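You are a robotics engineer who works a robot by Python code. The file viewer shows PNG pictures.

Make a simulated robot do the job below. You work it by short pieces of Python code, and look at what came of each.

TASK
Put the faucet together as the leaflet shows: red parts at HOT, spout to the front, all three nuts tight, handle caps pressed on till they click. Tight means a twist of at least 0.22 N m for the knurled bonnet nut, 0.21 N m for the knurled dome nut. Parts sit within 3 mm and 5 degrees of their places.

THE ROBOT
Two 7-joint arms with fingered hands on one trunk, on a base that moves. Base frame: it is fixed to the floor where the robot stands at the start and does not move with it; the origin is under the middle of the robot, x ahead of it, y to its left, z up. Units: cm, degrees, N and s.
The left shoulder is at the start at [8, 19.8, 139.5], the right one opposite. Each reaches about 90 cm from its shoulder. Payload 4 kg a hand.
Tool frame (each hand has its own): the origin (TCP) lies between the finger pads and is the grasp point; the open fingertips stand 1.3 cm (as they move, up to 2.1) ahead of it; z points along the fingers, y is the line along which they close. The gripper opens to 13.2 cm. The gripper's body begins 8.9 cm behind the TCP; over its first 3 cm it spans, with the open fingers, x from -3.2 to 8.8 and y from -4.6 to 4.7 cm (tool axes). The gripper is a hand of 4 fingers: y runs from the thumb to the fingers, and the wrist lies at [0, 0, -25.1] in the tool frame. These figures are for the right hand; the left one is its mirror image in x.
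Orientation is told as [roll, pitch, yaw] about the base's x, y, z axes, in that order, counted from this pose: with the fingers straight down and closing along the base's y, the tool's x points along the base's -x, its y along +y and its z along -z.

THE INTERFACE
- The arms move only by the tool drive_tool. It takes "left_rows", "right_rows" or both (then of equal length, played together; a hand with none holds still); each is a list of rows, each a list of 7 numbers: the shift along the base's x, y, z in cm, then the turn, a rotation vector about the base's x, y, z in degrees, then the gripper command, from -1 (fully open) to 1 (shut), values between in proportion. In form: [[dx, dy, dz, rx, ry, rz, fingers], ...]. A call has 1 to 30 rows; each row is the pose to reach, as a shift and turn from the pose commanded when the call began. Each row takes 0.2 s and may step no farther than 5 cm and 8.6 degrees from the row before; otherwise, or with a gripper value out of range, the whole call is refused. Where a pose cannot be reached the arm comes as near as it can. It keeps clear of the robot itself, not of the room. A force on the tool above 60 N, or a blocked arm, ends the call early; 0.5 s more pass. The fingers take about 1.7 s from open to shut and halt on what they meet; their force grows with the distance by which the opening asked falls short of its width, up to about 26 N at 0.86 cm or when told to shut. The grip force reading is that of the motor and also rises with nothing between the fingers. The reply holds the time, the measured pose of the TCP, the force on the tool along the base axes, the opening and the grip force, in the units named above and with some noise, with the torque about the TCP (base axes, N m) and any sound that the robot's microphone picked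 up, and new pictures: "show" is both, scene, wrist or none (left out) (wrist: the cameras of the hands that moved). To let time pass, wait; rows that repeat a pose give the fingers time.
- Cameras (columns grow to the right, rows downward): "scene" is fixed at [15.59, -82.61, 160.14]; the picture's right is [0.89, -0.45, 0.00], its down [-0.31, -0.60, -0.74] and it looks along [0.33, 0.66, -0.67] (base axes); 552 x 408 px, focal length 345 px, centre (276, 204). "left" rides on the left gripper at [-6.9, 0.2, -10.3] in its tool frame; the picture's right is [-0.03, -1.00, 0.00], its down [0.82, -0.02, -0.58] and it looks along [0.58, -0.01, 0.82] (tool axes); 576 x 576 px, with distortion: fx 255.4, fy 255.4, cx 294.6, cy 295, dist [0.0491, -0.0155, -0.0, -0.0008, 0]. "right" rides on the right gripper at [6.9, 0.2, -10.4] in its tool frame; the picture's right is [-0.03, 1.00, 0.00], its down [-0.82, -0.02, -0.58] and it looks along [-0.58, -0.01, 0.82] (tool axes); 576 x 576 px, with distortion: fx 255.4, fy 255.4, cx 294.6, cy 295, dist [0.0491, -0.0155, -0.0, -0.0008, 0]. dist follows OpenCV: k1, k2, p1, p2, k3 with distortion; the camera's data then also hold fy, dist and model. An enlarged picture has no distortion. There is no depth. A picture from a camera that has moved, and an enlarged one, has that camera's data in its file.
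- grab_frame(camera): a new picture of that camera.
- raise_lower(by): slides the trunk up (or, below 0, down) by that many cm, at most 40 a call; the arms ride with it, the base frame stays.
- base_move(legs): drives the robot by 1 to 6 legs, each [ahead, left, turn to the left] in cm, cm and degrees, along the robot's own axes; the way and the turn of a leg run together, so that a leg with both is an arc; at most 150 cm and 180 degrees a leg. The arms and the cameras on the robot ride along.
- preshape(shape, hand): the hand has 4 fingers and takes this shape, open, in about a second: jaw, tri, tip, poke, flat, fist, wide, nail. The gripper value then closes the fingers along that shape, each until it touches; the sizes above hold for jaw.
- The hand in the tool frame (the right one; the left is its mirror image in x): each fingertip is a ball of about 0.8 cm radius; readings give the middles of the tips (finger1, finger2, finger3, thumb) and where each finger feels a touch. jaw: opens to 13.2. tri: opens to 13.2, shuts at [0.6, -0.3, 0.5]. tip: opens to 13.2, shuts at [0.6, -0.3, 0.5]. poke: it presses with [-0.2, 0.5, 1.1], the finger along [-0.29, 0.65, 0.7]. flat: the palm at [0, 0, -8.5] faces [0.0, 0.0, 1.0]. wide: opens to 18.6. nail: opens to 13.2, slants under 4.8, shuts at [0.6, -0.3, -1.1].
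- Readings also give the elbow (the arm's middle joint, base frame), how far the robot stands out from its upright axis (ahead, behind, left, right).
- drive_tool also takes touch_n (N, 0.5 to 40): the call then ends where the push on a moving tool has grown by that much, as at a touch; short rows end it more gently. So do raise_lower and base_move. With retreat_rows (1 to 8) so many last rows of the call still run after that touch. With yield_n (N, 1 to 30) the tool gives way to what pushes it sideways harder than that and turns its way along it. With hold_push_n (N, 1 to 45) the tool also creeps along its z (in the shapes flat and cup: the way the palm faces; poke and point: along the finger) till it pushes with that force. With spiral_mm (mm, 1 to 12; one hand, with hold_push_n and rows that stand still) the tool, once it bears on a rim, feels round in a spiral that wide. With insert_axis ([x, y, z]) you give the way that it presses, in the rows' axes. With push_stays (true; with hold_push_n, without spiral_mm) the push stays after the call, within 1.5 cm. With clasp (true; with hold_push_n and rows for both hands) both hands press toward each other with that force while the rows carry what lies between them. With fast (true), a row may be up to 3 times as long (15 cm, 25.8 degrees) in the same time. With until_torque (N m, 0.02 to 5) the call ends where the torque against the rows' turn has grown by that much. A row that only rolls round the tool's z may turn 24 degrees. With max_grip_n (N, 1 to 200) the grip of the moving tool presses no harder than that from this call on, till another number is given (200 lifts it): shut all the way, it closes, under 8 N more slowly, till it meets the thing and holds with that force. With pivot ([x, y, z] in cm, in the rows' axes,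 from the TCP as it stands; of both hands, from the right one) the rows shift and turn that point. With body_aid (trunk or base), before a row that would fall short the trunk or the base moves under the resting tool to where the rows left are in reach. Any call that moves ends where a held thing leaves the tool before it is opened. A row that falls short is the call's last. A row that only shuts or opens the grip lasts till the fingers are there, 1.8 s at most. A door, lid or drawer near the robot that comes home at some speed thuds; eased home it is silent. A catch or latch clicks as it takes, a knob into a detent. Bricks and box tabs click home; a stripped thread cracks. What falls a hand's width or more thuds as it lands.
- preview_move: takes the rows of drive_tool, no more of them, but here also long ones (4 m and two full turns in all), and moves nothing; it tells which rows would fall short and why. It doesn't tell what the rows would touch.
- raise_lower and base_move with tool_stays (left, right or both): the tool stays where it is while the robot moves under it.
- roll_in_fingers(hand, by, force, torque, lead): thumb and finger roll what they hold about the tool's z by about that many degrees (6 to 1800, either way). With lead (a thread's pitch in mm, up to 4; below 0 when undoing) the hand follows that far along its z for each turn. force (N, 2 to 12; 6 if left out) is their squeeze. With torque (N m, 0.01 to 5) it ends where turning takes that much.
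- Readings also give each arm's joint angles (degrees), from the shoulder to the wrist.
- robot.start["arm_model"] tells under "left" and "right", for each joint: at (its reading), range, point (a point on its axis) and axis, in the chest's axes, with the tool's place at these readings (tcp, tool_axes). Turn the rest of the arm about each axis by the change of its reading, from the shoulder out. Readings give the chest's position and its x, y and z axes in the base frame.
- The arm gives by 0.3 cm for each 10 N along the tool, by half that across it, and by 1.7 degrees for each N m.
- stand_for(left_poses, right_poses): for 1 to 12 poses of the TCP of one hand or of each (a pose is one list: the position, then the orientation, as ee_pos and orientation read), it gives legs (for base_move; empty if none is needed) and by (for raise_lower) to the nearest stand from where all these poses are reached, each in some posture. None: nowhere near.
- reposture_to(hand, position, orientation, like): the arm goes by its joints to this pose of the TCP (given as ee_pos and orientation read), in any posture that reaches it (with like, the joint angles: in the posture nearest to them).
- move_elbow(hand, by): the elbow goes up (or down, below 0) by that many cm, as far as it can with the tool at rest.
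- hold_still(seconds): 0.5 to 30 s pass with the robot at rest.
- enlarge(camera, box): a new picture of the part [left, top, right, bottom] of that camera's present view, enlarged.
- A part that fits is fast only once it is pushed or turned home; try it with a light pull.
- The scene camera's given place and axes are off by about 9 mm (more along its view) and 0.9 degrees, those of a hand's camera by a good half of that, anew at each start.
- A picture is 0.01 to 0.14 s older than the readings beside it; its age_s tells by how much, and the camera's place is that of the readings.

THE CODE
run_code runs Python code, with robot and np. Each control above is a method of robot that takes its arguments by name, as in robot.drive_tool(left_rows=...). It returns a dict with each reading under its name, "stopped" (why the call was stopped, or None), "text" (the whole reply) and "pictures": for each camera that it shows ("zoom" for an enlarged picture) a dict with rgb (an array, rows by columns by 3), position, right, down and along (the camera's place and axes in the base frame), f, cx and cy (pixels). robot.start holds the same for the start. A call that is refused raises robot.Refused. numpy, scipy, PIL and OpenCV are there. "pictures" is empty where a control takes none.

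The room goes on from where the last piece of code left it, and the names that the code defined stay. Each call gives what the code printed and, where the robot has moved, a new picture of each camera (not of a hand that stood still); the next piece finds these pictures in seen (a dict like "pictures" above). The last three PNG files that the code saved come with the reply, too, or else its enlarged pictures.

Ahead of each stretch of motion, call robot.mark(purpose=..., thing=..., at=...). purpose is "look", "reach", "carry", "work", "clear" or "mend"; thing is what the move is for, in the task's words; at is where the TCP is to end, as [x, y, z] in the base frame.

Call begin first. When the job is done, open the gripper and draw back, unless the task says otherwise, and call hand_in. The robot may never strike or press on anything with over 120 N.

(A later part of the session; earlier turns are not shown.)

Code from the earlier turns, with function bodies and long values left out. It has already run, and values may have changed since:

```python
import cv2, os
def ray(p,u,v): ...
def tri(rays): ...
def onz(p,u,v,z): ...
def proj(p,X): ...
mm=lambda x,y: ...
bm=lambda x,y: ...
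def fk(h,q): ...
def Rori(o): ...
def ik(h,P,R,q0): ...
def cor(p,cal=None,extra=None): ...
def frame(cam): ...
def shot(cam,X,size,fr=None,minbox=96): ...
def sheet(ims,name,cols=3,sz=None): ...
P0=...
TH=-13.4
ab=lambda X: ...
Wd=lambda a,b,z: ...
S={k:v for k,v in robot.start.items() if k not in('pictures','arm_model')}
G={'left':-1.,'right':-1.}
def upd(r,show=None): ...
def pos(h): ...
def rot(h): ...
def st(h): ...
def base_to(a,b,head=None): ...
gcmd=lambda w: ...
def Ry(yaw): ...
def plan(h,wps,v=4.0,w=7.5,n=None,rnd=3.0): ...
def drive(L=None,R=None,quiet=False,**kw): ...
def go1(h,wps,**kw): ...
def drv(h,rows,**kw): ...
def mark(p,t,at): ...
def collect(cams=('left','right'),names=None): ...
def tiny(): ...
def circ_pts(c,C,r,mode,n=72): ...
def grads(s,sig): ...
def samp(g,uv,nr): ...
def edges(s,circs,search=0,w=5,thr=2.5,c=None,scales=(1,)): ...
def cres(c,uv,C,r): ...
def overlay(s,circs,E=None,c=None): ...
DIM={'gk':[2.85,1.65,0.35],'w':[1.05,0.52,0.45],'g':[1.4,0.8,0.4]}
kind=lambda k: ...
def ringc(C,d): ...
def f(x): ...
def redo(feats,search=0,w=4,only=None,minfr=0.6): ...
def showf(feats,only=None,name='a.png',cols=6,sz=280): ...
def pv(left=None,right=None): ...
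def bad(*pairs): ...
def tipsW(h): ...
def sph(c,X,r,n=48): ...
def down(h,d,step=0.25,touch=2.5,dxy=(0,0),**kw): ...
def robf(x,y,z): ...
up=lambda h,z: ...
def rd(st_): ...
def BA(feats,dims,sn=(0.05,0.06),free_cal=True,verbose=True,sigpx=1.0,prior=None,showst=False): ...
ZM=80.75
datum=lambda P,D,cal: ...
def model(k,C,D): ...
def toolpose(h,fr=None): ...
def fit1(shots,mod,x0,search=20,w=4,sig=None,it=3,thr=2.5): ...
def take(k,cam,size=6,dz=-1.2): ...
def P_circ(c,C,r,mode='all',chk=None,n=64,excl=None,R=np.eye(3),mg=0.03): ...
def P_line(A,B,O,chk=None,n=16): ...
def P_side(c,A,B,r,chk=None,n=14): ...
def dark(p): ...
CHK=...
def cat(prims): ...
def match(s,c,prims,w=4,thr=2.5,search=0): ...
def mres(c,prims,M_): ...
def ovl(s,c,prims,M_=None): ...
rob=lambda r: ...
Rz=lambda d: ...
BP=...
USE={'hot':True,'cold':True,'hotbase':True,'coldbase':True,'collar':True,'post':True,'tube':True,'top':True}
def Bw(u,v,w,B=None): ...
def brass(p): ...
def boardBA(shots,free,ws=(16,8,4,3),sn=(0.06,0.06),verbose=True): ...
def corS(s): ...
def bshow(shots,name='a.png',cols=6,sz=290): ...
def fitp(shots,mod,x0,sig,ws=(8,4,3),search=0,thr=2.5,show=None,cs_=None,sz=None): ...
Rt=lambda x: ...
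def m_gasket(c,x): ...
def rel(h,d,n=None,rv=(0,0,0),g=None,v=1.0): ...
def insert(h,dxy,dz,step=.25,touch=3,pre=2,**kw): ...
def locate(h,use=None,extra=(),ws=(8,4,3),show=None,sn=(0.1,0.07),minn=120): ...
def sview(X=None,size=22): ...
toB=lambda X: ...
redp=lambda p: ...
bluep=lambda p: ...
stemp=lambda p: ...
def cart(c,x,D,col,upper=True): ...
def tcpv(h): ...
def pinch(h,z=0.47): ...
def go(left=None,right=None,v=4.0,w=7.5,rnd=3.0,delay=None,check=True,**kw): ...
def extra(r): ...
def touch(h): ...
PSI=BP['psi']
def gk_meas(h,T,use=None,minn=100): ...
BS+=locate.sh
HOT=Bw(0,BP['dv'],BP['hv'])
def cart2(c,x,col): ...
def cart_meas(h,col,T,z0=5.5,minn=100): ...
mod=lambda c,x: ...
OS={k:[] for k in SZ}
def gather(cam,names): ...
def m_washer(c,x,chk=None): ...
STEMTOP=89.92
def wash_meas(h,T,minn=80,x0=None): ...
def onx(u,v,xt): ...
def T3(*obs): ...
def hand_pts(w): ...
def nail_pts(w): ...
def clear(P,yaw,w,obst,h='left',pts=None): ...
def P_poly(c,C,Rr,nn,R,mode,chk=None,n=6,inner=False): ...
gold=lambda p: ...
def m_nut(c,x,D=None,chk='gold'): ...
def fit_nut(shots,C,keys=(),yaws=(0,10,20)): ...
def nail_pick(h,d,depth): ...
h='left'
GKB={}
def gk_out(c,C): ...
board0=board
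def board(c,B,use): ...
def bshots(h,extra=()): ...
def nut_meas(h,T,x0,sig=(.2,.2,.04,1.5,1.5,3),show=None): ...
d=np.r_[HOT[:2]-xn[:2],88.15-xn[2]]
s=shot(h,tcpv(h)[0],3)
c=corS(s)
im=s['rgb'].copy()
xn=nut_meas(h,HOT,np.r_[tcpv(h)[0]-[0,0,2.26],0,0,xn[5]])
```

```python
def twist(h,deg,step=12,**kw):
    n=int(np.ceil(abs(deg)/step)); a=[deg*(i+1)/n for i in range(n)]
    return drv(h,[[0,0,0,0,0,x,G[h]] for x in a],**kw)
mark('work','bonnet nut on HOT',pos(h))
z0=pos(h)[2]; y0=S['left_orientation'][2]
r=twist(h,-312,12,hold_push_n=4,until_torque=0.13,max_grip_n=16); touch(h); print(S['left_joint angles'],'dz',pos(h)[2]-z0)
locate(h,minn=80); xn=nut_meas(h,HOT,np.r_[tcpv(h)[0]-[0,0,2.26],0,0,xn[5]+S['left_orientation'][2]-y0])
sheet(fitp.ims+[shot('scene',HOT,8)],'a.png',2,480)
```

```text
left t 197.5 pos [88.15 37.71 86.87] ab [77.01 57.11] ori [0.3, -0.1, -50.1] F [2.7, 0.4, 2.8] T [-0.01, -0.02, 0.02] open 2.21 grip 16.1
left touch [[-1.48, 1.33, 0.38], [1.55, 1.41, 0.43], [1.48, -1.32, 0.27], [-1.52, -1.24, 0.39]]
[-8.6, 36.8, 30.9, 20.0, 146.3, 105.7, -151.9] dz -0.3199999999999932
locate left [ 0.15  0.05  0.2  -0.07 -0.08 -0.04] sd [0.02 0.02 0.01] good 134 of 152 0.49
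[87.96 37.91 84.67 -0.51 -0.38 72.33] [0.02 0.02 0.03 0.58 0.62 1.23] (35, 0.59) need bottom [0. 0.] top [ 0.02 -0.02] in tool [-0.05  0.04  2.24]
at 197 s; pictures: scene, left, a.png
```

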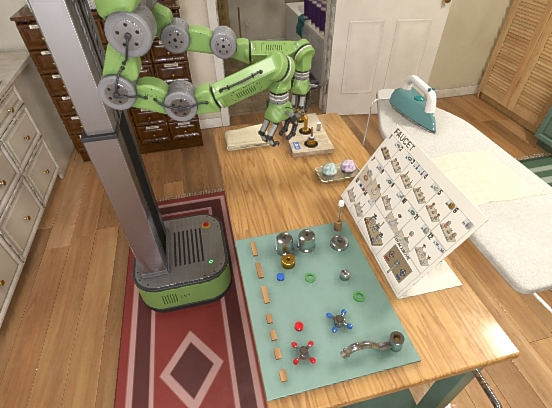

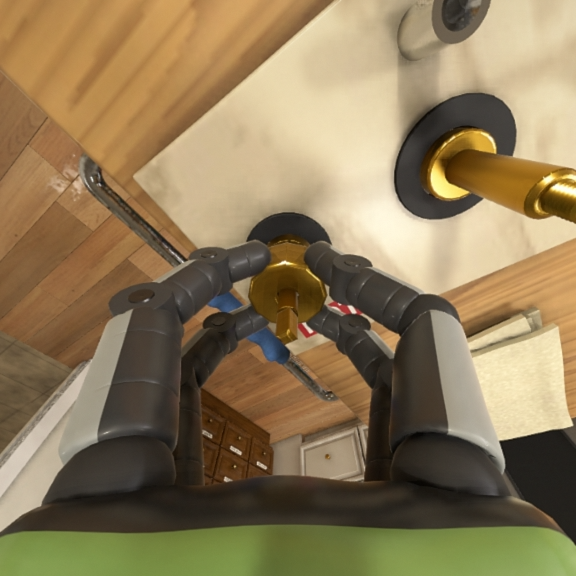

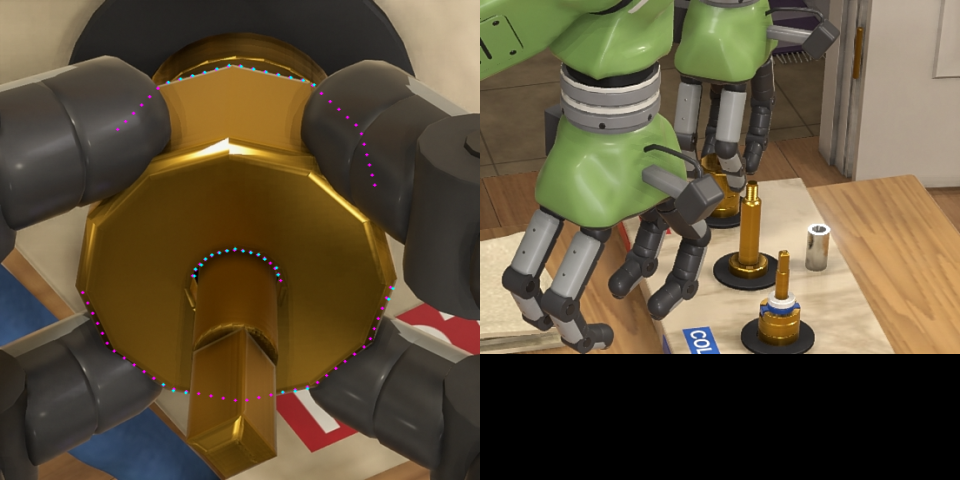

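```python
def rewind(h,deg,wopen,gclose,lift=.1,grip=16,dxy=(0,0),**kw):
    go_=gcmd(wopen); n=int(np.ceil(deg/23)); rows=[[0,0,lift,0,0,0,go_]]+[[0,0,lift,0,0,deg*(i+1)/n,go_] for i in range(n)]
    rows+=[[dxy[0],dxy[1],lift,0,0,deg,go_],[dxy[0],dxy[1],lift,0,0,deg,gclose],[dxy[0],dxy[1],lift,0,0,deg,gclose]]
    return drv(h,rows,max_grip_n=grip,**kw)
def nut_z(h):
    locate(h,minn=80); best=None
    s=shot(h,tcpv(h)[0]-[0,0,1],6.5); sh=corS(s)['position']-cor(s)['position']
    for dy in(0,10,20):
        x,sd,q=fitp([s],lambda c,x:m_nut(c,x,chk='nd2'),np.r_[tcpv(h)[0]+sh-[0,0,2.25],0,0,S[h+'_orientation'][2]+2+dy],(.15,.15,.15,.5,.5,5),ws=(8,5,3),search=10,thr=2)
        if best is None or q[0]/(.3+q[1])>best[1][0]/(.3+best[1][1]): best=(x,q,fitp.ims)
    x,q,fitp.ims=best; print('nut',x,q,'in tool',rot(h).T@(x[:3]-sh-tcpv(h)[0]),'rel yaw',(x[5]-S[h+'_orientation'][2]+15)%30-15); return x
r=rewind(h,302,4.0,gcmd(.5)); touch(h); print(S['left_joint angles'])
assert all(t is not None for t in S['left_touch'])
xn=nut_z(h)
r=twist(h,-300,12,hold_push_n=3,until_torque=0.13); touch(h); print(S['left_joint angles'])
xn=nut_z(h); sheet(fitp.ims+[shot('scene',HOT,8)],'a.png',2,400)
```

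```text
left t 202.8 pos [87.92 37.8  86.81] ab [76.77 57.15] ori [-0.2, 0.4, -108.0] F [0.6, -0.6, 0.1] T [-0.01, -0.02, 0.04] open 1.91 grip 11.6
left touch [[-1.5, 1.29, 0.53], [1.5, 1.48, 0.54], [1.51, -1.39, 0.46], [-1.51, -1.15, 0.45]]
[-8.7, 44.3, 4.1, 46.6, 140.6, 116.8, 144.6]
locate left [ 0.2   0.01  0.08 -0.04 -0.02  0.02] sd [0.02 0.02 0.01] good 155 of 170 0.35
nut [  88.01   37.98   84.52   -0.28    0.15 -106.36] (44, 0.23) in tool [0.05 0.07 2.28] rel yaw 1.6368197517523129
left t 208.2 pos [88.05 37.72 86.6 ] ab [76.91 57.1 ] ori [0.3, 0.0, -48.1] F [1.6, -0.4, 2.7] T [-0.02, -0.01, 0.03] open 1.94 grip 15.9
left touch [[-1.52, 1.32, 0.45], [1.48, 1.43, 0.43], [1.57, -1.26, 0.33], [-1.6, -1.12, 0.43]]
[-8.6, 37.7, 28.0, 22.2, 146.0, 106.1, -150.0]
locate left [ 0.1   0.05  0.01 -0.08  0.04 -0.13] sd [0.01 0.02 0.01] good 131 of 158 0.33
nut [ 87.93  37.95  84.49  -0.15  -0.05 -38.89] (33, 0.79) in tool [ 0.02 -0.    2.08] rel yaw 9.21027803716202
at 208 s; pictures: scene, left, a.png
```

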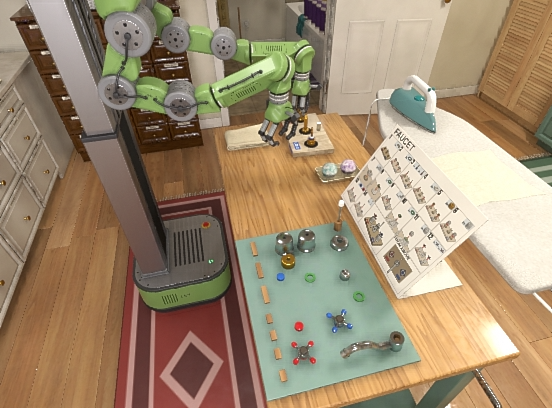

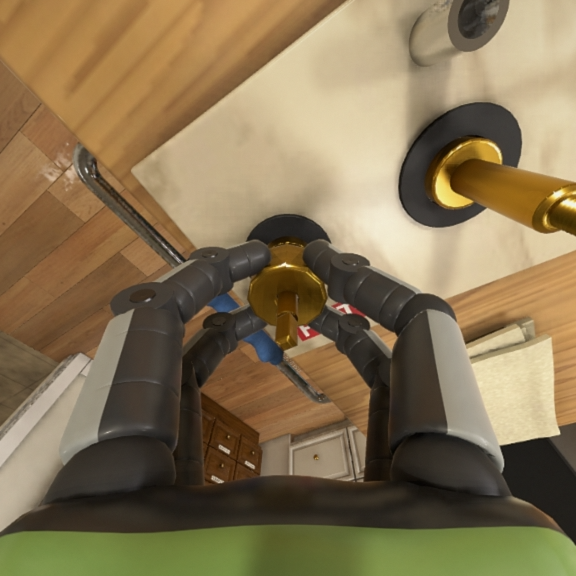

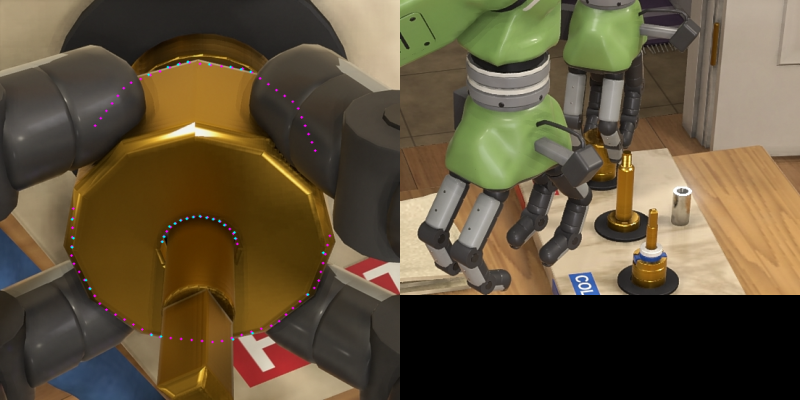

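```python
r=rewind(h,300,4.0,gcmd(.5),lift=.12); touch(h)
assert all(t is not None for t in S['left_touch'])
r=twist(h,-300,12,hold_push_n=3,until_torque=0.13); touch(h); print(S['left_joint angles'])
xn=nut_z(h); sheet(fitp.ims+[shot('scene',HOT,8)],'a.png',2,400)
```

```text
left t 213.1 pos [88.12 37.65 86.43] ab [77.   57.05] ori [-0.1, 0.1, -107.9] F [1.6, -1.1, -0.1] T [0.04, 0.01, 0.06] open 2.28 grip 16.0
left touch [[-1.5, 1.21, 0.45], [1.4, 1.62, 0.35], [1.49, -1.46, 0.42], [-1.41, -1.2, 0.42]]
left t 218.6 pos [88.17 37.74 86.19] ab [77.02 57.15] ori [0.2, 0.1, -48.2] F [2.0, 0.6, 2.1] T [0.03, 0.0, 0.02] open 2.36 grip 16.0
left touch [[-1.42, 1.16, 0.44], [1.42, 1.45, 0.43], [1.53, -1.54, 0.34], [-1.45, -1.17, 0.29]]
[-8.5, 38.5, 26.1, 22.9, 146.3, 105.8, -150.1]
locate left [ 0.16  0.01  0.14 -0.09 -0.06 -0.08] sd [0.01 0.02 0.01] good 140 of 160 0.5
nut [ 87.82  37.95  84.14  -0.06  -0.11 -26.34] (29, 0.87) in tool [ 0.12 -0.1   2.1 ] rel yaw -8.143545227792927
at 219 s; pictures: scene, left, a.png
```

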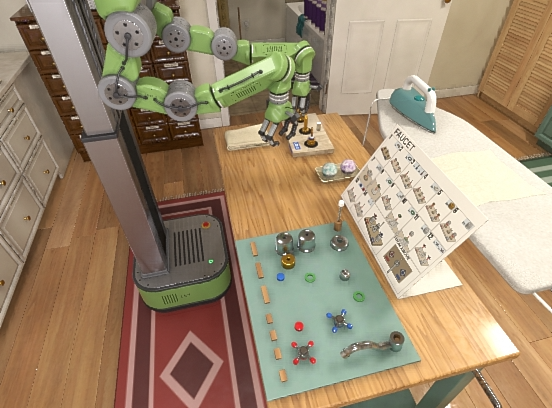

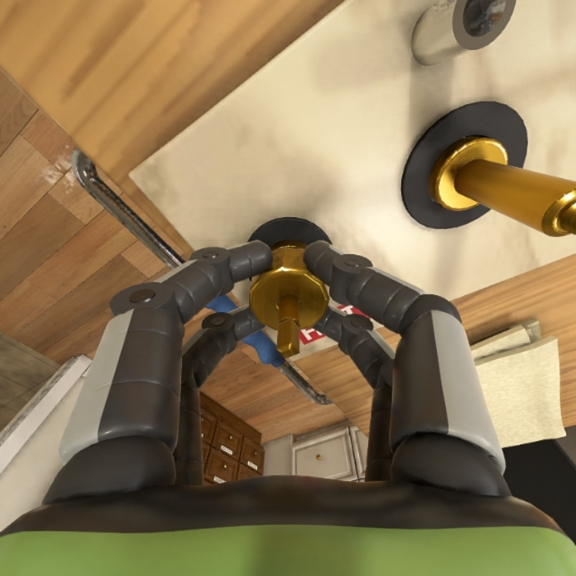

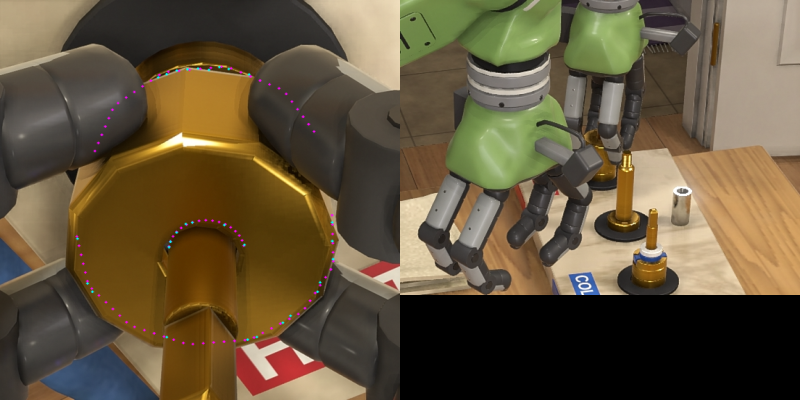

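```python
r=rewind(h,303,4.0,gcmd(.5),lift=.3,dxy=(-.05,.05)); touch(h)
assert all(t is not None for t in S['left_touch'])
r=twist(h,-270,9,hold_push_n=3,until_torque=0.13); touch(h); print(S['left_joint angles'])
xn=nut_z(h); sheet(fitp.ims+[shot('scene',HOT,8)],'a.png',2,400)
```

```text
left t 223.4 pos [88.09 37.62 86.41] ab [76.97 57.01] ori [-0.2, 0.1, -105.0] F [1.5, -0.4, 0.1] T [0.03, -0.01, -0.02] open 2.1 grip 11.2
left touch [[-1.42, 1.28, 0.41], [1.49, 1.51, 0.57], [1.49, -1.42, 0.46], [-1.51, -1.21, 0.42]]
left t 229.9 pos [88.12 37.71 86.19] ab [76.98 57.11] ori [0.1, -0.1, -15.1] F [2.3, 0.7, 2.6] T [-0.01, 0.02, 0.06] open 2.16 grip 16.4
left touch [[-1.47, 1.29, 0.39], [1.48, 1.35, 0.41], [1.51, -1.27, 0.37], [-1.52, -1.18, 0.4]]
[-8.5, 38.7, 22.8, 27.3, 145.6, 107.5, -117.9]
locate left [ 0.01  0.09  0.01 -0.02 -0.06 -0.13] sd [0.01 0.01 0.01] good 192 of 221 0.32
nut [ 87.83  37.91  84.06   0.02   0.03 -14.09] (29, 0.32) in tool [ 0.07 -0.01  2.02] rel yaw 1.0093204631279278
at 230 s; pictures: scene, left, a.png
```

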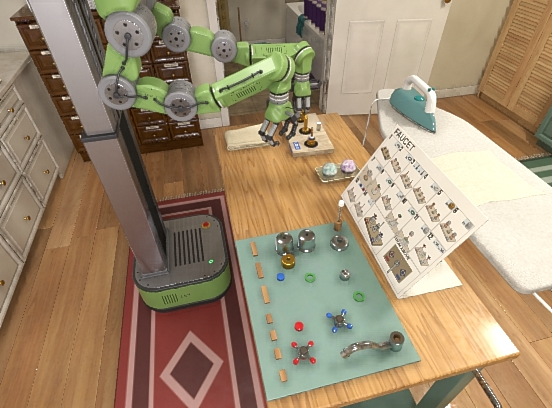

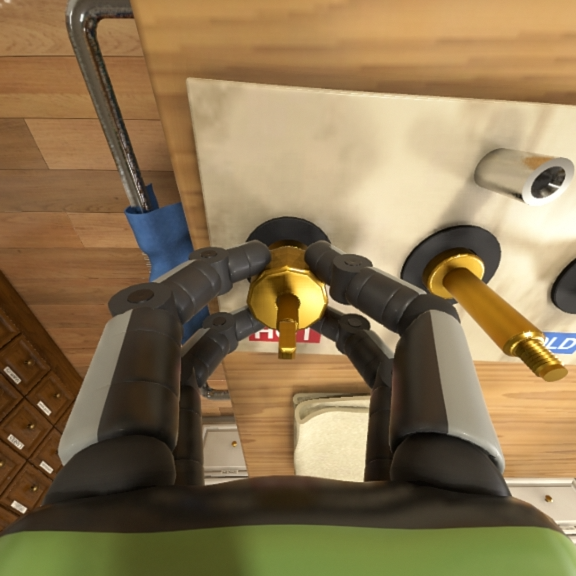

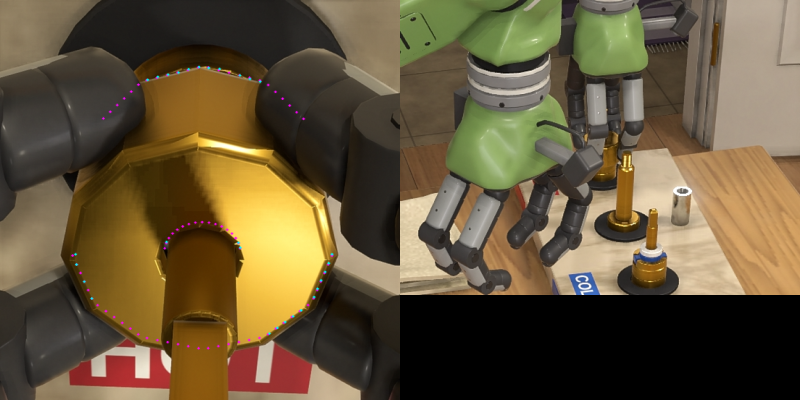

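```python
r=twist(h,-45,5,hold_push_n=3,until_torque=0.15); touch(h); print(S['left_joint angles'])
NS=[shot(h,tcpv(h)[0]+[0,0,.5],5)]; sheet(NS,'a.png',1,450)
```

```text
left t 232.2 pos [88.   37.75 86.1 ] ab [76.86 57.12] ori [0.1, 0.1, -60.1] F [3.5, 1.7, 2.2] T [0.03, 0.0, 0.03] open 2.15 grip 16.1
left touch [[-1.61, 1.26, 0.44], [1.61, 1.37, 0.36], [1.47, -1.31, 0.39], [-1.47, -1.18, 0.39]]
[-8.6, 38.3, 26.7, 22.1, 146.6, 105.3, -161.7]
at 232 s; pictures: scene, left, a.png
```

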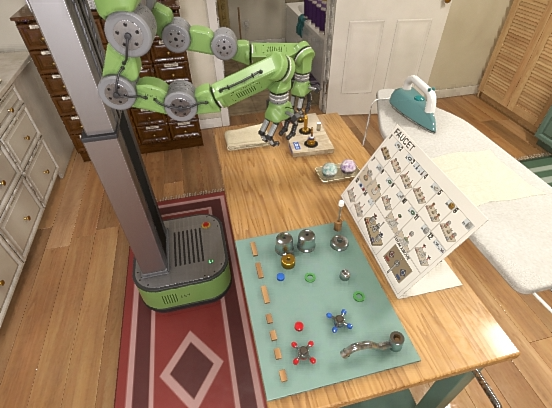

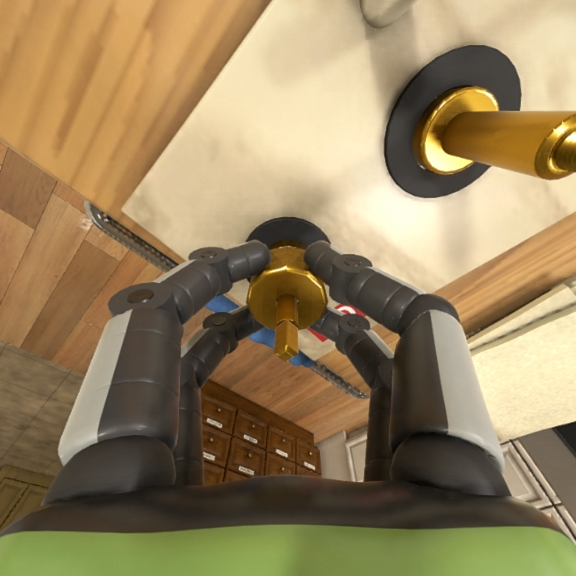

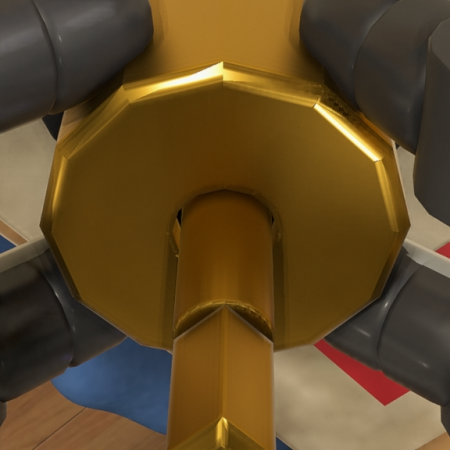

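```python
s=shot(h,tcpv(h)[0]-[0,0,1],6.5); c=cor(s); p,R=tcpv(h); tc=c['position']-p; tc[2]=0; tc/=np.linalg.norm(tc)
def zat(c,u,v,r_):
    o,d=ray(c,u,v); t=(r_-(o-p)@tc)/(d@tc); return (o+d*t)[2]
for nm,(a,b) in dict(p0=(247*1.2,313*1.2),p1=(249*1.2,328*1.2),p2=(217*1.44,290*1.44),p3=(221*1.44,307*1.44),p4=(227*1.44,315*1.44)).items():
    print(nm,round(zat(c,290,b,.49)-zat(c,290,a,.57),2))
c=cor(NS[0]); print('now',zat(c,290,298*1.28,.49)-zat(c,290,189*1.28,.57))
sheet([s,shot('right',HOT,6),shot('scene',HOT,6)],'a.png')
```

```text
p0 1.25
p1 1.49
p2 1.59
p3 1.83
p4 1.84
now 1.7039301768858195
at 232 s; pictures: a.png
```

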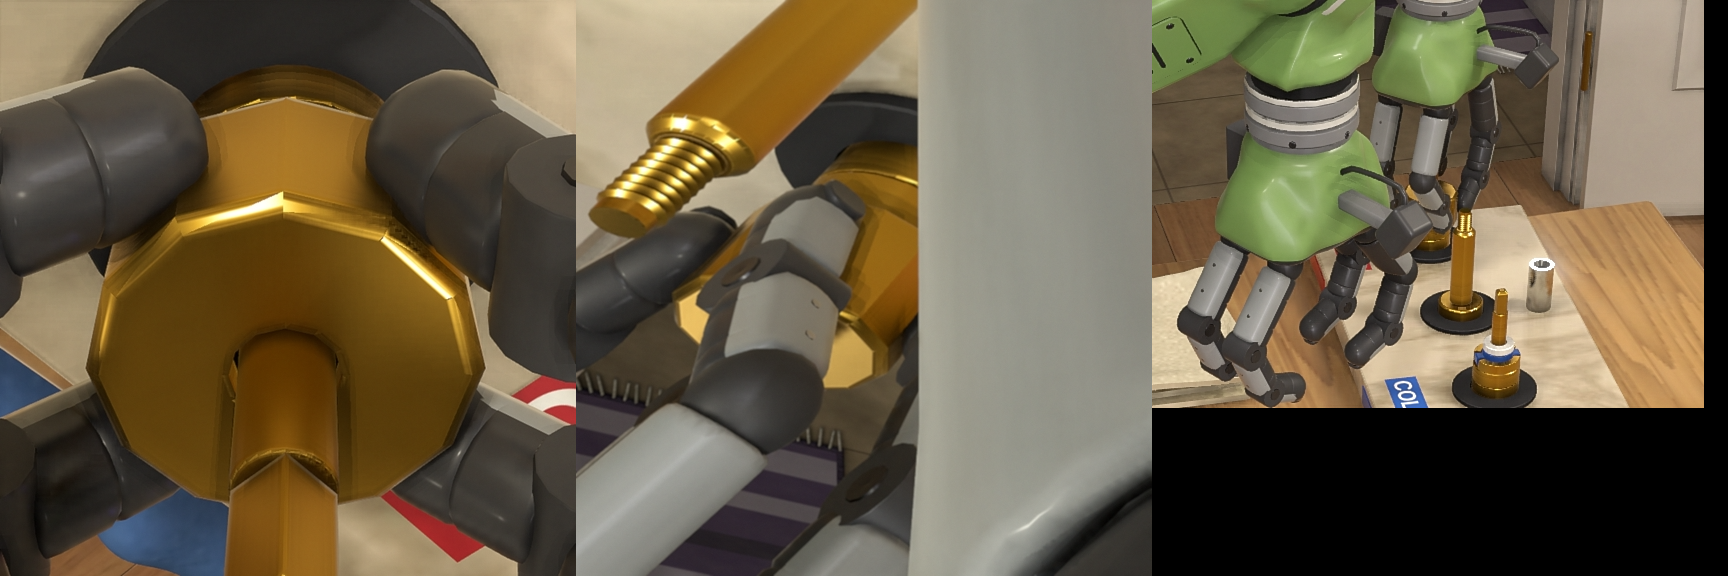

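```python
def nut_h(h,T,z0,yaws=(0,7,15,22)):
    locate(h,minn=80); best=None; s=shot(h,tcpv(h)[0]-[0,0,1],6.5)
    for dy in yaws:
      for dz in(-.15,0,.15):
        x,sd,q=fitp([s],lambda c,x:m_nut(c,x,chk='nd'),np.r_[T[:2],z0+dz,0,0,S[h+'_orientation'][2]+2+dy],(.03,.03,.3,.3,.3,5),ws=(8,5,3),thr=2)
        if best is None or q[0]/(.3+q[1])>best[1][0]/(.3+best[1][1]): best=(x,q,fitp.ims,sd)
    x,q,fitp.ims,sd=best; print('nut',x-np.r_[T[:2],0,0,0,0],sd[2],q,'rel yaw',(x[5]-S[h+'_orientation'][2]+15)%30-15,'tcp above',(tcpv(h)[0]+corS(s)['position']-cor(s)['position'])[2]-x[2]); return x
x=nut_h(h,HOT,84.2); sheet(fitp.ims,'a.png')
```

```text
locate left [ 0.06  0.14  0.04 -0.04  0.02 -0.05] sd [0.02 0.02 0.01] good 98 of 106 0.37
nut [  0.01  -0.01  84.39  -0.04   0.03 -44.09] 0.032652406924314925 (35, 0.5) rel yaw -13.986641775355537 tcp above 1.6394893321561739
at 232 s; pictures: a.png
```

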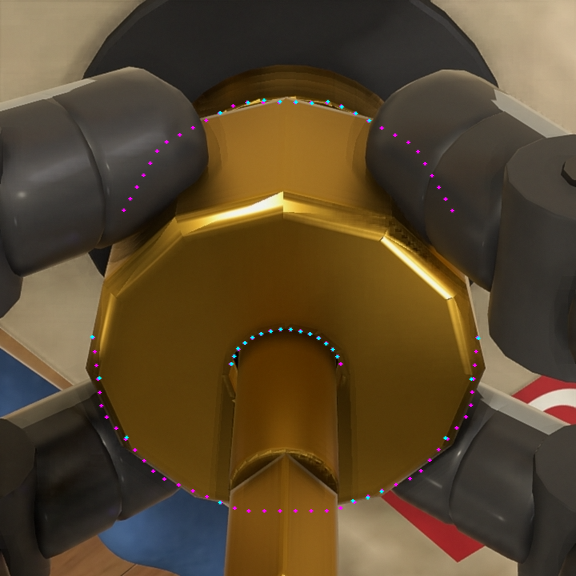

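```python
def twist(h,deg,step=12,pitch=0,**kw):
    n=int(np.ceil(abs(deg)/step)); a=[deg*(i+1)/n for i in range(n)]
    return drv(h,[[0,0,pitch*x/360,0,0,x,G[h]] for x in a],**kw)
r=rewind(h,330,4.0,gcmd(.5),lift=.45,dxy=(.08,.05)); touch(h); print(S['left_joint angles'])
assert all(t is not None for t in S['left_touch'])
r=twist(h,-330,11,pitch=.15,until_torque=0.13); touch(h); print(S['left_joint angles'])
x=nut_h(h,HOT,84.25,yaws=(0,)); sheet(fitp.ims,'a.png',1,400)
```

```text
left t 237.1 pos [88.13 37.74 86.17] ab [76.98 57.14] ori [-0.1, 0.2, -90.2] F [1.5, -0.7, 0.9] T [-0.01, 0.0, 0.05] open 2.18 grip 16.2
left touch [[-1.56, 1.31, 0.43], [1.4, 1.33, 0.43], [1.48, -1.44, 0.38], [-1.51, -1.24, 0.41]]
[-8.5, 45.6, 1.2, 47.3, 141.4, 115.5, 163.0]
left t 243.6 pos [88.   37.78 86.02] ab [76.85 57.15] ori [0.1, 0.2, -60.1] F [3.4, -0.4, 1.3] T [-0.01, 0.01, 0.02] open 2.14 grip 16.3
left touch [[-1.48, 1.27, 0.39], [1.45, 1.36, 0.35], [1.5, -1.23, 0.43], [-1.53, -1.23, 0.42]]
[-8.5, 38.1, 27.1, 21.9, 146.6, 105.3, -161.9]
locate left [ 0.07  0.14  0.03 -0.05  0.05 -0.11] sd [0.02 0.02 0.01] good 93 of 108 0.47
nut [  0.01  -0.01  84.25  -0.05  -0.05 -55.06] 0.03102053230599155 (38, 0.61) rel yaw 5.043380875434238 tcp above 1.7810022600129543
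at 244 s; pictures: scene, a.png
```

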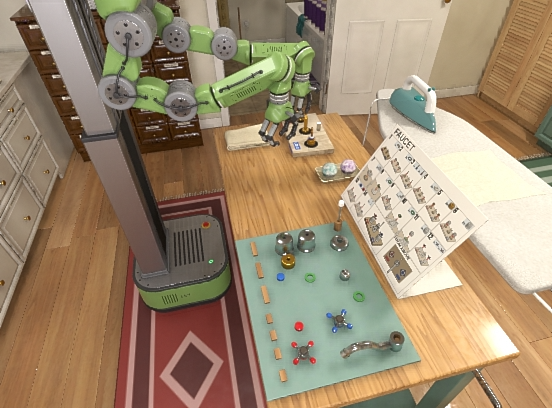

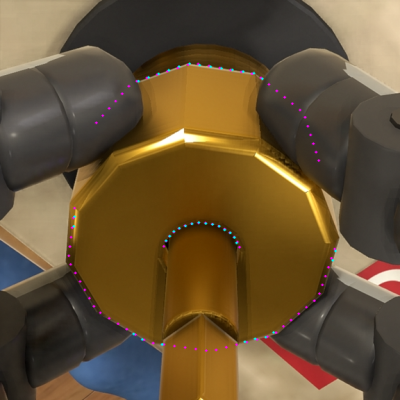

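```python
r=rewind(h,330,4.0,gcmd(.5),lift=.25); touch(h)
assert all(t is not None for t in S['left_touch'])
r=twist(h,-330,11,pitch=.15,until_torque=0.13); touch(h); print(S['left_joint angles'])
x=nut_h(h,HOT,84.12,yaws=(0,)); sheet(fitp.ims,'a.png',1,400)
```

```text
left t 248.5 pos [88.03 37.77 86.31] ab [76.88 57.14] ori [-0.1, 0.3, -90.1] F [0.1, -0.2, 0.5] T [-0.03, 0.0, -0.04] open 2.06 grip 15.6
left touch [[-1.55, 1.48, 0.42], [1.39, 1.36, 0.46], [1.49, -1.32, 0.28], [-1.58, -1.18, 0.42]]
STOPPED: stopped in row 8 (left hand): the torque grew by the amount asked; the commanded pose is now the measured one
left t 250.6 pos [88.07 37.8  86.28] ab [76.91 57.18] ori [-0.3, 0.1, -165.0] F [0.0, 0.5, -0.3] T [0.0, -0.03, -0.07] open 2.05 grip 15.9
left touch [[-1.59, 1.26, 0.39], [1.5, 1.28, 0.39], [1.54, -1.28, 0.47], [-1.59, -1.23, 0.33]]
[-8.5, 43.6, 6.2, 43.8, 141.8, 114.6, 88.7]
locate left [ 0.28 -0.1  -0.04 -0.07 -0.    0.01] sd [0.02 0.02 0.01] good 392 of 414 0.26
nut [  -0.02   -0.01   84.28    0.05    0.1  -166.93] 0.027340099515509024 (40, 0.5) rel yaw -1.9269644223847706 tcp above 2.0340284623199096
at 251 s; pictures: scene, left, a.png
```

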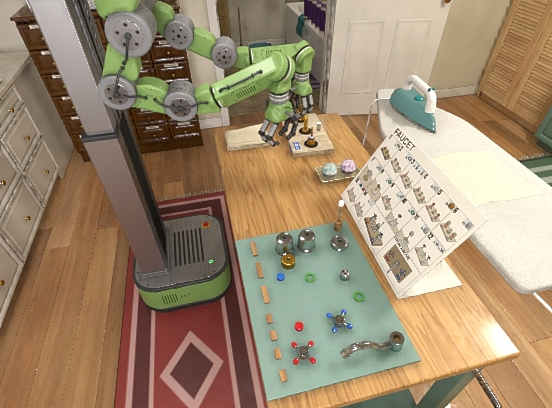

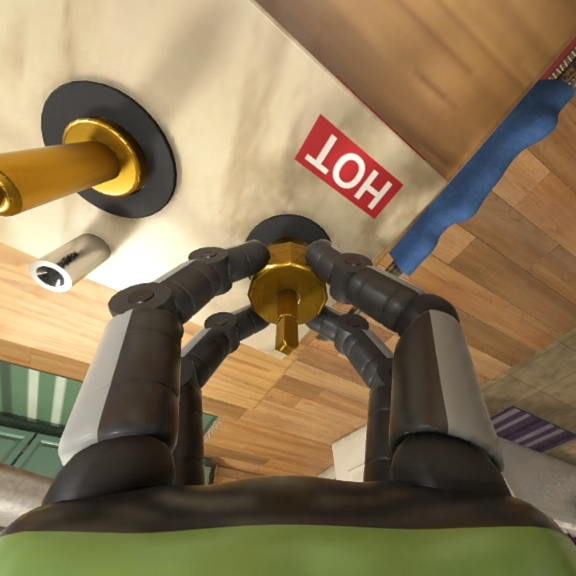

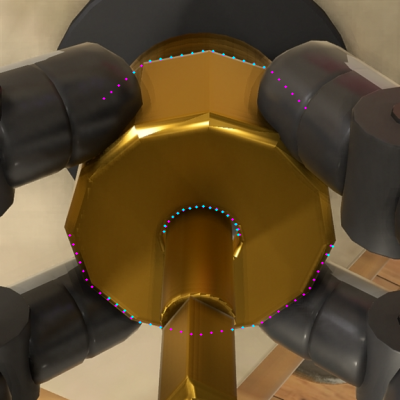

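```python
def snug(h,deg,step=2,hold=2,guard=.4,**kw):
    n=int(np.ceil(abs(deg)/step)); a=[deg*(i+1)/n for i in range(n)]+[deg]*hold
    return drv(h,[[0,0,0,0,0,x,G[h]] for x in a],until_torque=guard,**kw)
r=snug(h,-8,max_grip_n=24); touch(h); print([l for l in r['text'].split('\n') if 'mean' in l])
x=nut_h(h,HOT,84.25,yaws=(0,)); tiny()
```

```text
left t 253.1 pos [88.09 37.87 86.35] ab [76.92 57.25] ori [-0.4, 0.2, -172.3] F [3.0, -1.0, 0.2] T [-0.01, -0.07, 0.28] open 1.98 grip 23.6
left touch [[-1.47, 1.33, 0.42], [1.54, 1.25, 0.5], [1.57, -1.23, 0.4], [-1.76, -1.14, 0.42]]
['left_mean force: [2.95, -1.33, 0.1]', 'right_mean force: [0.22, 0.14, -0.08]']
locate left [ 0.08 -0.07 -0.14 -0.07 -0.06  0.03] sd [0.02 0.02 0.01] good 388 of 405 0.25
nut [  -0.02   -0.02   84.27    0.09    0.08 -171.57] 0.031617834463418 (37, 0.44) rel yaw 0.726411324200285 tcp above 2.011844128468155
at 253 s; pictures: scene, left, t.png
```

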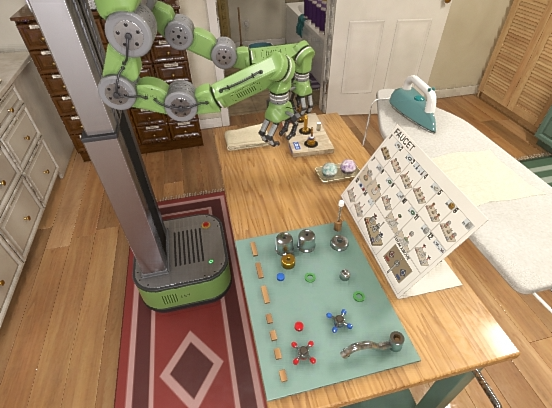

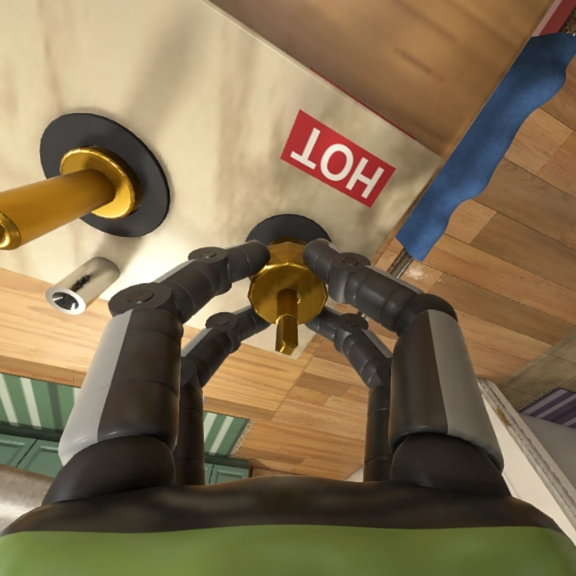

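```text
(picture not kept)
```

```python
r=snug(h,-2,step=1,guard=.15); touch(h)
x=nut_h(h,HOT,84.25,yaws=(0,)); tiny()
```

```text
left t 254.4 pos [88.09 37.86 86.34] ab [76.92 57.24] ori [-0.2, 0.4, -174.0] F [3.6, 0.6, 0.8] T [-0.03, -0.06, 0.3] open 1.98 grip 24.2
left touch [[-1.51, 1.31, 0.42], [1.51, 1.29, 0.46], [1.44, -1.31, 0.38], [-1.69, -1.09, 0.4]]
locate left [ 0.08 -0.12  0.01 -0.06 -0.06  0.06] sd [0.02 0.02 0.01] good 218 of 228 0.33
nut [  -0.02   -0.02   84.29    0.08    0.04 -173.38] 0.0289920409739896 (36, 0.4) rel yaw 0.6190006109704029 tcp above 2.003712948899718
at 254 s; pictures: scene, t.png
```

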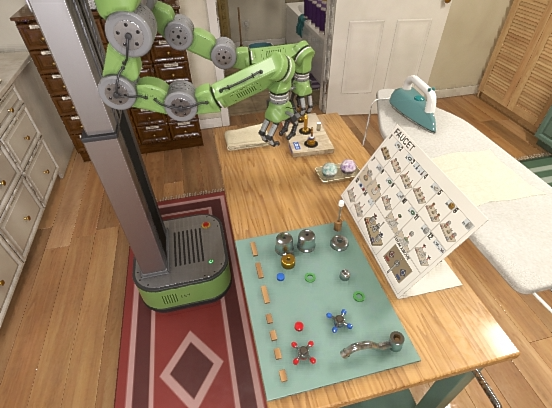

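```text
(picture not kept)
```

```python
r=snug(h,-4,step=1.4,guard=.12); print(r['text'].split('\n')[-1])
Tn1=S['left_torque'][2]
mark('clear','bonnet nut on HOT',robf(46,10,96))
r=drive(L=[[0,0,0,0,0,1.5,gcmd(4.2)]]*2,quiet=True)
r=go(left=[(up('left',93),None,None),(robf(46,9,96),TH+180,gcmd(5.6))],rnd=1.5)
v0=shot('left',HOT,7); v1=sview(size=14)
mark('reach','bell cover and second bonnet nut',P0['bell1'])
r=upd(robot.preshape(shape='jaw',hand='right')); G['right']=-1.
sheet([v0,v1],'a.png')
```

```text
left t 255.9 pos [88.09 37.85 86.34] ab [76.92 57.23] ori [-0.2, 0.3, -178.1] F [2.6, 2.1, 0.4] T [0.0, -0.07, 0.35] open 1.99 grip 24.2
stops so far: 2
left t 259.9 pos [69.2  39.95 95.72] ab [58.06 54.9 ] ori [0.1, -0.4, 166.9] F [0.1, 0.6, 0.7] T [0.05, -0.02, 0.05] open 5.56 grip 0.1
at 261 s; pictures: scene, right, left, a.png
```

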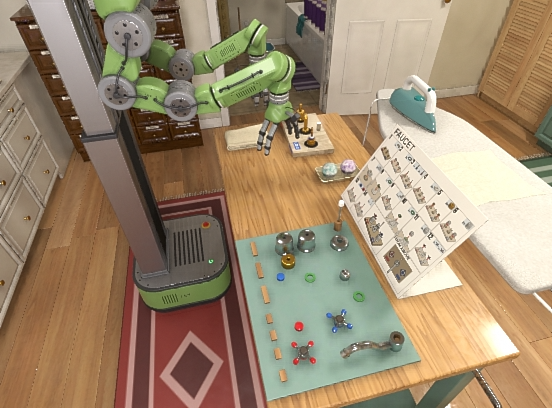

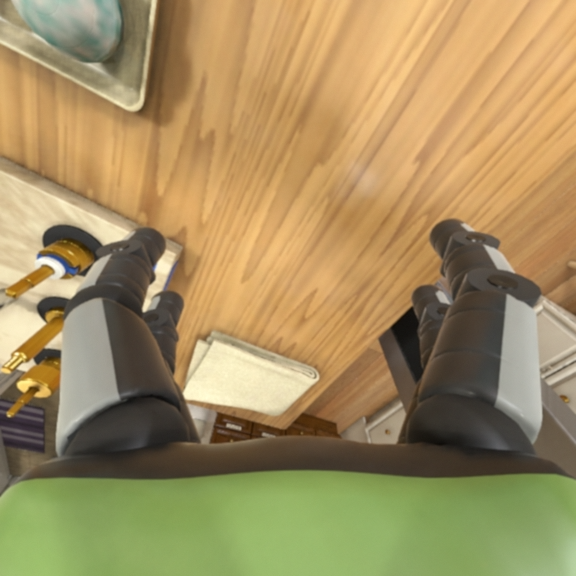

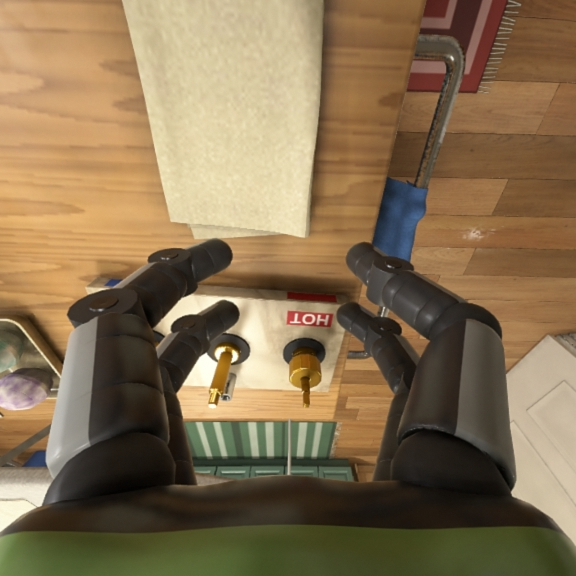

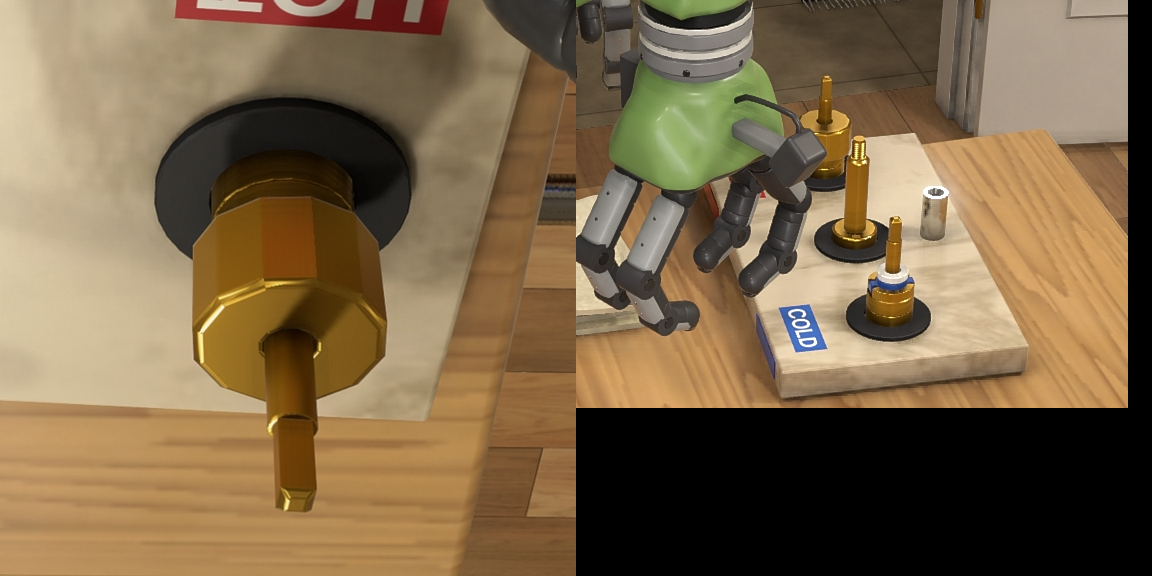

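```python
r=base_to(5.3,-21.5); st('left'); st('right')
gather('left',['bell1','bell2','nut1']); gather('right',['nut1','bell1','rh','bh','rcap'])
BD=dict(rs=2.85,rb=2.55,hb=4.1,h=5.05,rh=.58)
def m_bell(c,x,D=None,base=True):
    D=D or BD; R=Rt(x[3:5]); o=np.array(x[:3]); z=R[:,2]
    P=[P_circ(c,o+z*D['h'],D['rh'],'all',None,n=36,R=R)]+P_side(c,o+z*1.0,o+z*(D['hb']-.2),D['rb'],'nd')+[P_circ(c,o+z*D['hb'],D['rb'],'far','nd',R=R,mg=.1)]
    if base: P.append(P_circ(c,o,D['rs'],'near','nd',R=R))
    return P
sh=[OS['bell1'][0],OS['bell1'][-2],OS['bell1'][-1]]
sheet([ovl(s,cor(s),m_bell(cor(s),np.r_[P0['bell1'][:2],ZM,0,0])) for s in sh],'a.png')
```

```text
base [  5.22 -23.01] -13.1 chest [-0.07, -24.37, 133.52]
left t 264.7 pos [ 46.94 -25.6   95.67] ab [ 51.59 -14.02] ori [-0.1, -0.3, 166.9] F [0.3, 0.0, -0.7] T [0.01, -0.01, 0.03] open 5.56 grip 0.0
right t 264.7 pos [ 39.36 -58.05  95.89] ab [ 51.74 -47.35] ori [-0.1, -0.6, 106.5] F [0.4, -0.1, -0.4] T [0.05, 0.03, 0.0] open 13.07 grip 0.1
at 265 s; pictures: scene, right, left, a.png
```

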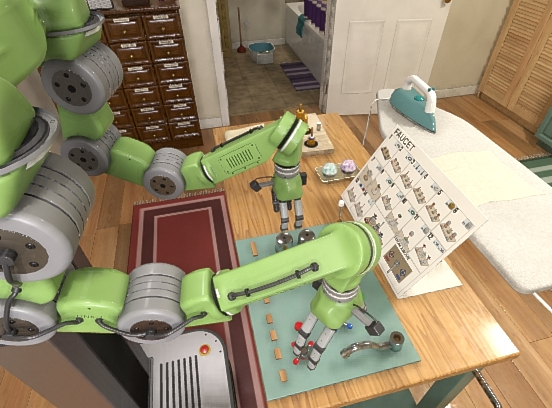

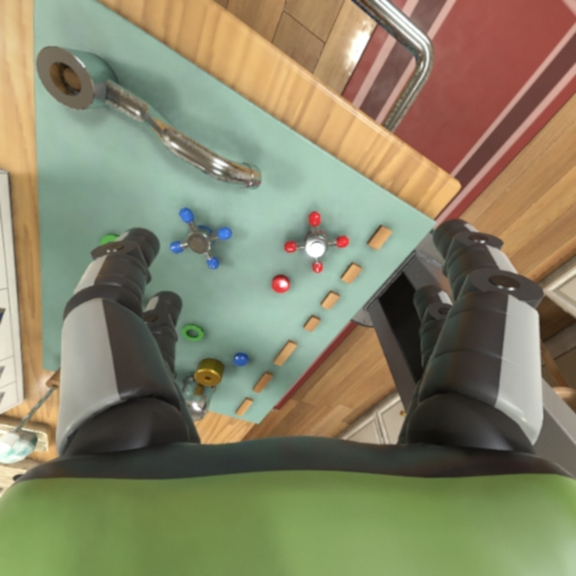

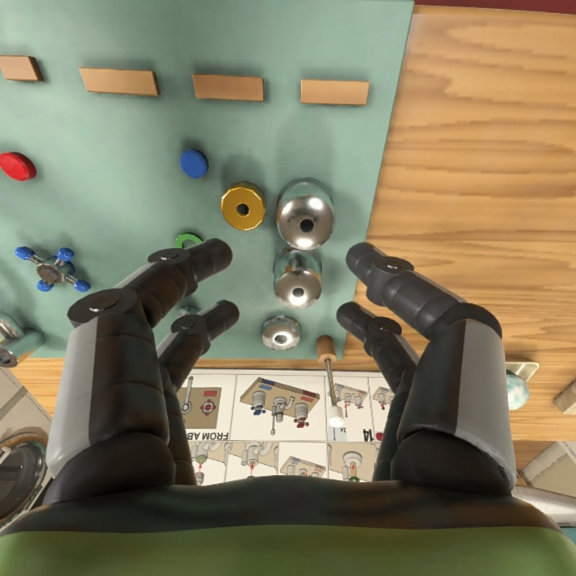

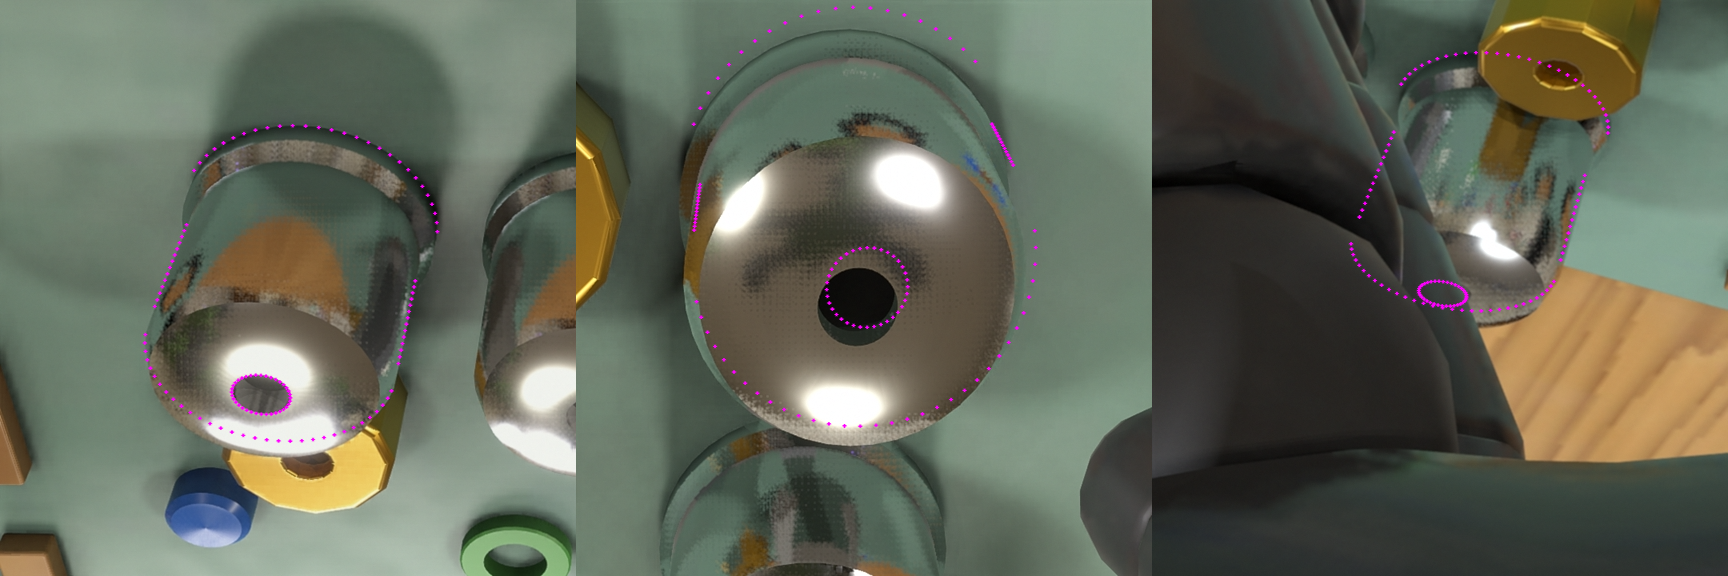

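```python
BD=dict(rs=2.85,rb=2.55,rt=2.2,ht=4.9,h=5.05,rh=.58)
def m_bell(c,x,D=None,base=True):
    D=D or BD; R=Rt(x[3:5]); o=np.array(x[:3]); z=R[:,2]
    P=[P_circ(c,o+z*D['h'],D['rh'],'all',None,n=36,R=R)]+P_side(c,o+z*1.0,o+z*4.0,D['rb'],'nd')+[P_circ(c,o+z*D['ht'],D['rt'],'all','nd',R=R)]
    if base: P.append(P_circ(c,o,D['rs'],'near','nd',R=R))
    return P
ks=list(BD); c0=cor(sh[0])
def mod(c,x):
    first=np.allclose(c['position'],c0['position'])
    return m_bell(c,np.r_[x[:2] if first else x[2:4],ZM,0,0],dict(zip(ks,x[4:])))
x,sd,q=fitp(sh[:2],mod,np.r_[P0['bell1'][:2],P0['bell1'][:2]+[.25,-.2],[BD[k] for k in ks]],[.2]*4+[.15]*6,ws=(10,8,5,3),thr=1.5,show='a.png'); print(x,sd,q)
```

```text
[ 47.03 -24.16  47.21 -24.4    2.87   2.43   2.29   4.8    5.1    0.57] [0.05 0.09 0.03 0.   0.04 0.02 0.01 0.09 0.09 0.  ] (163, 0.2)
at 265 s; pictures: a.png
```

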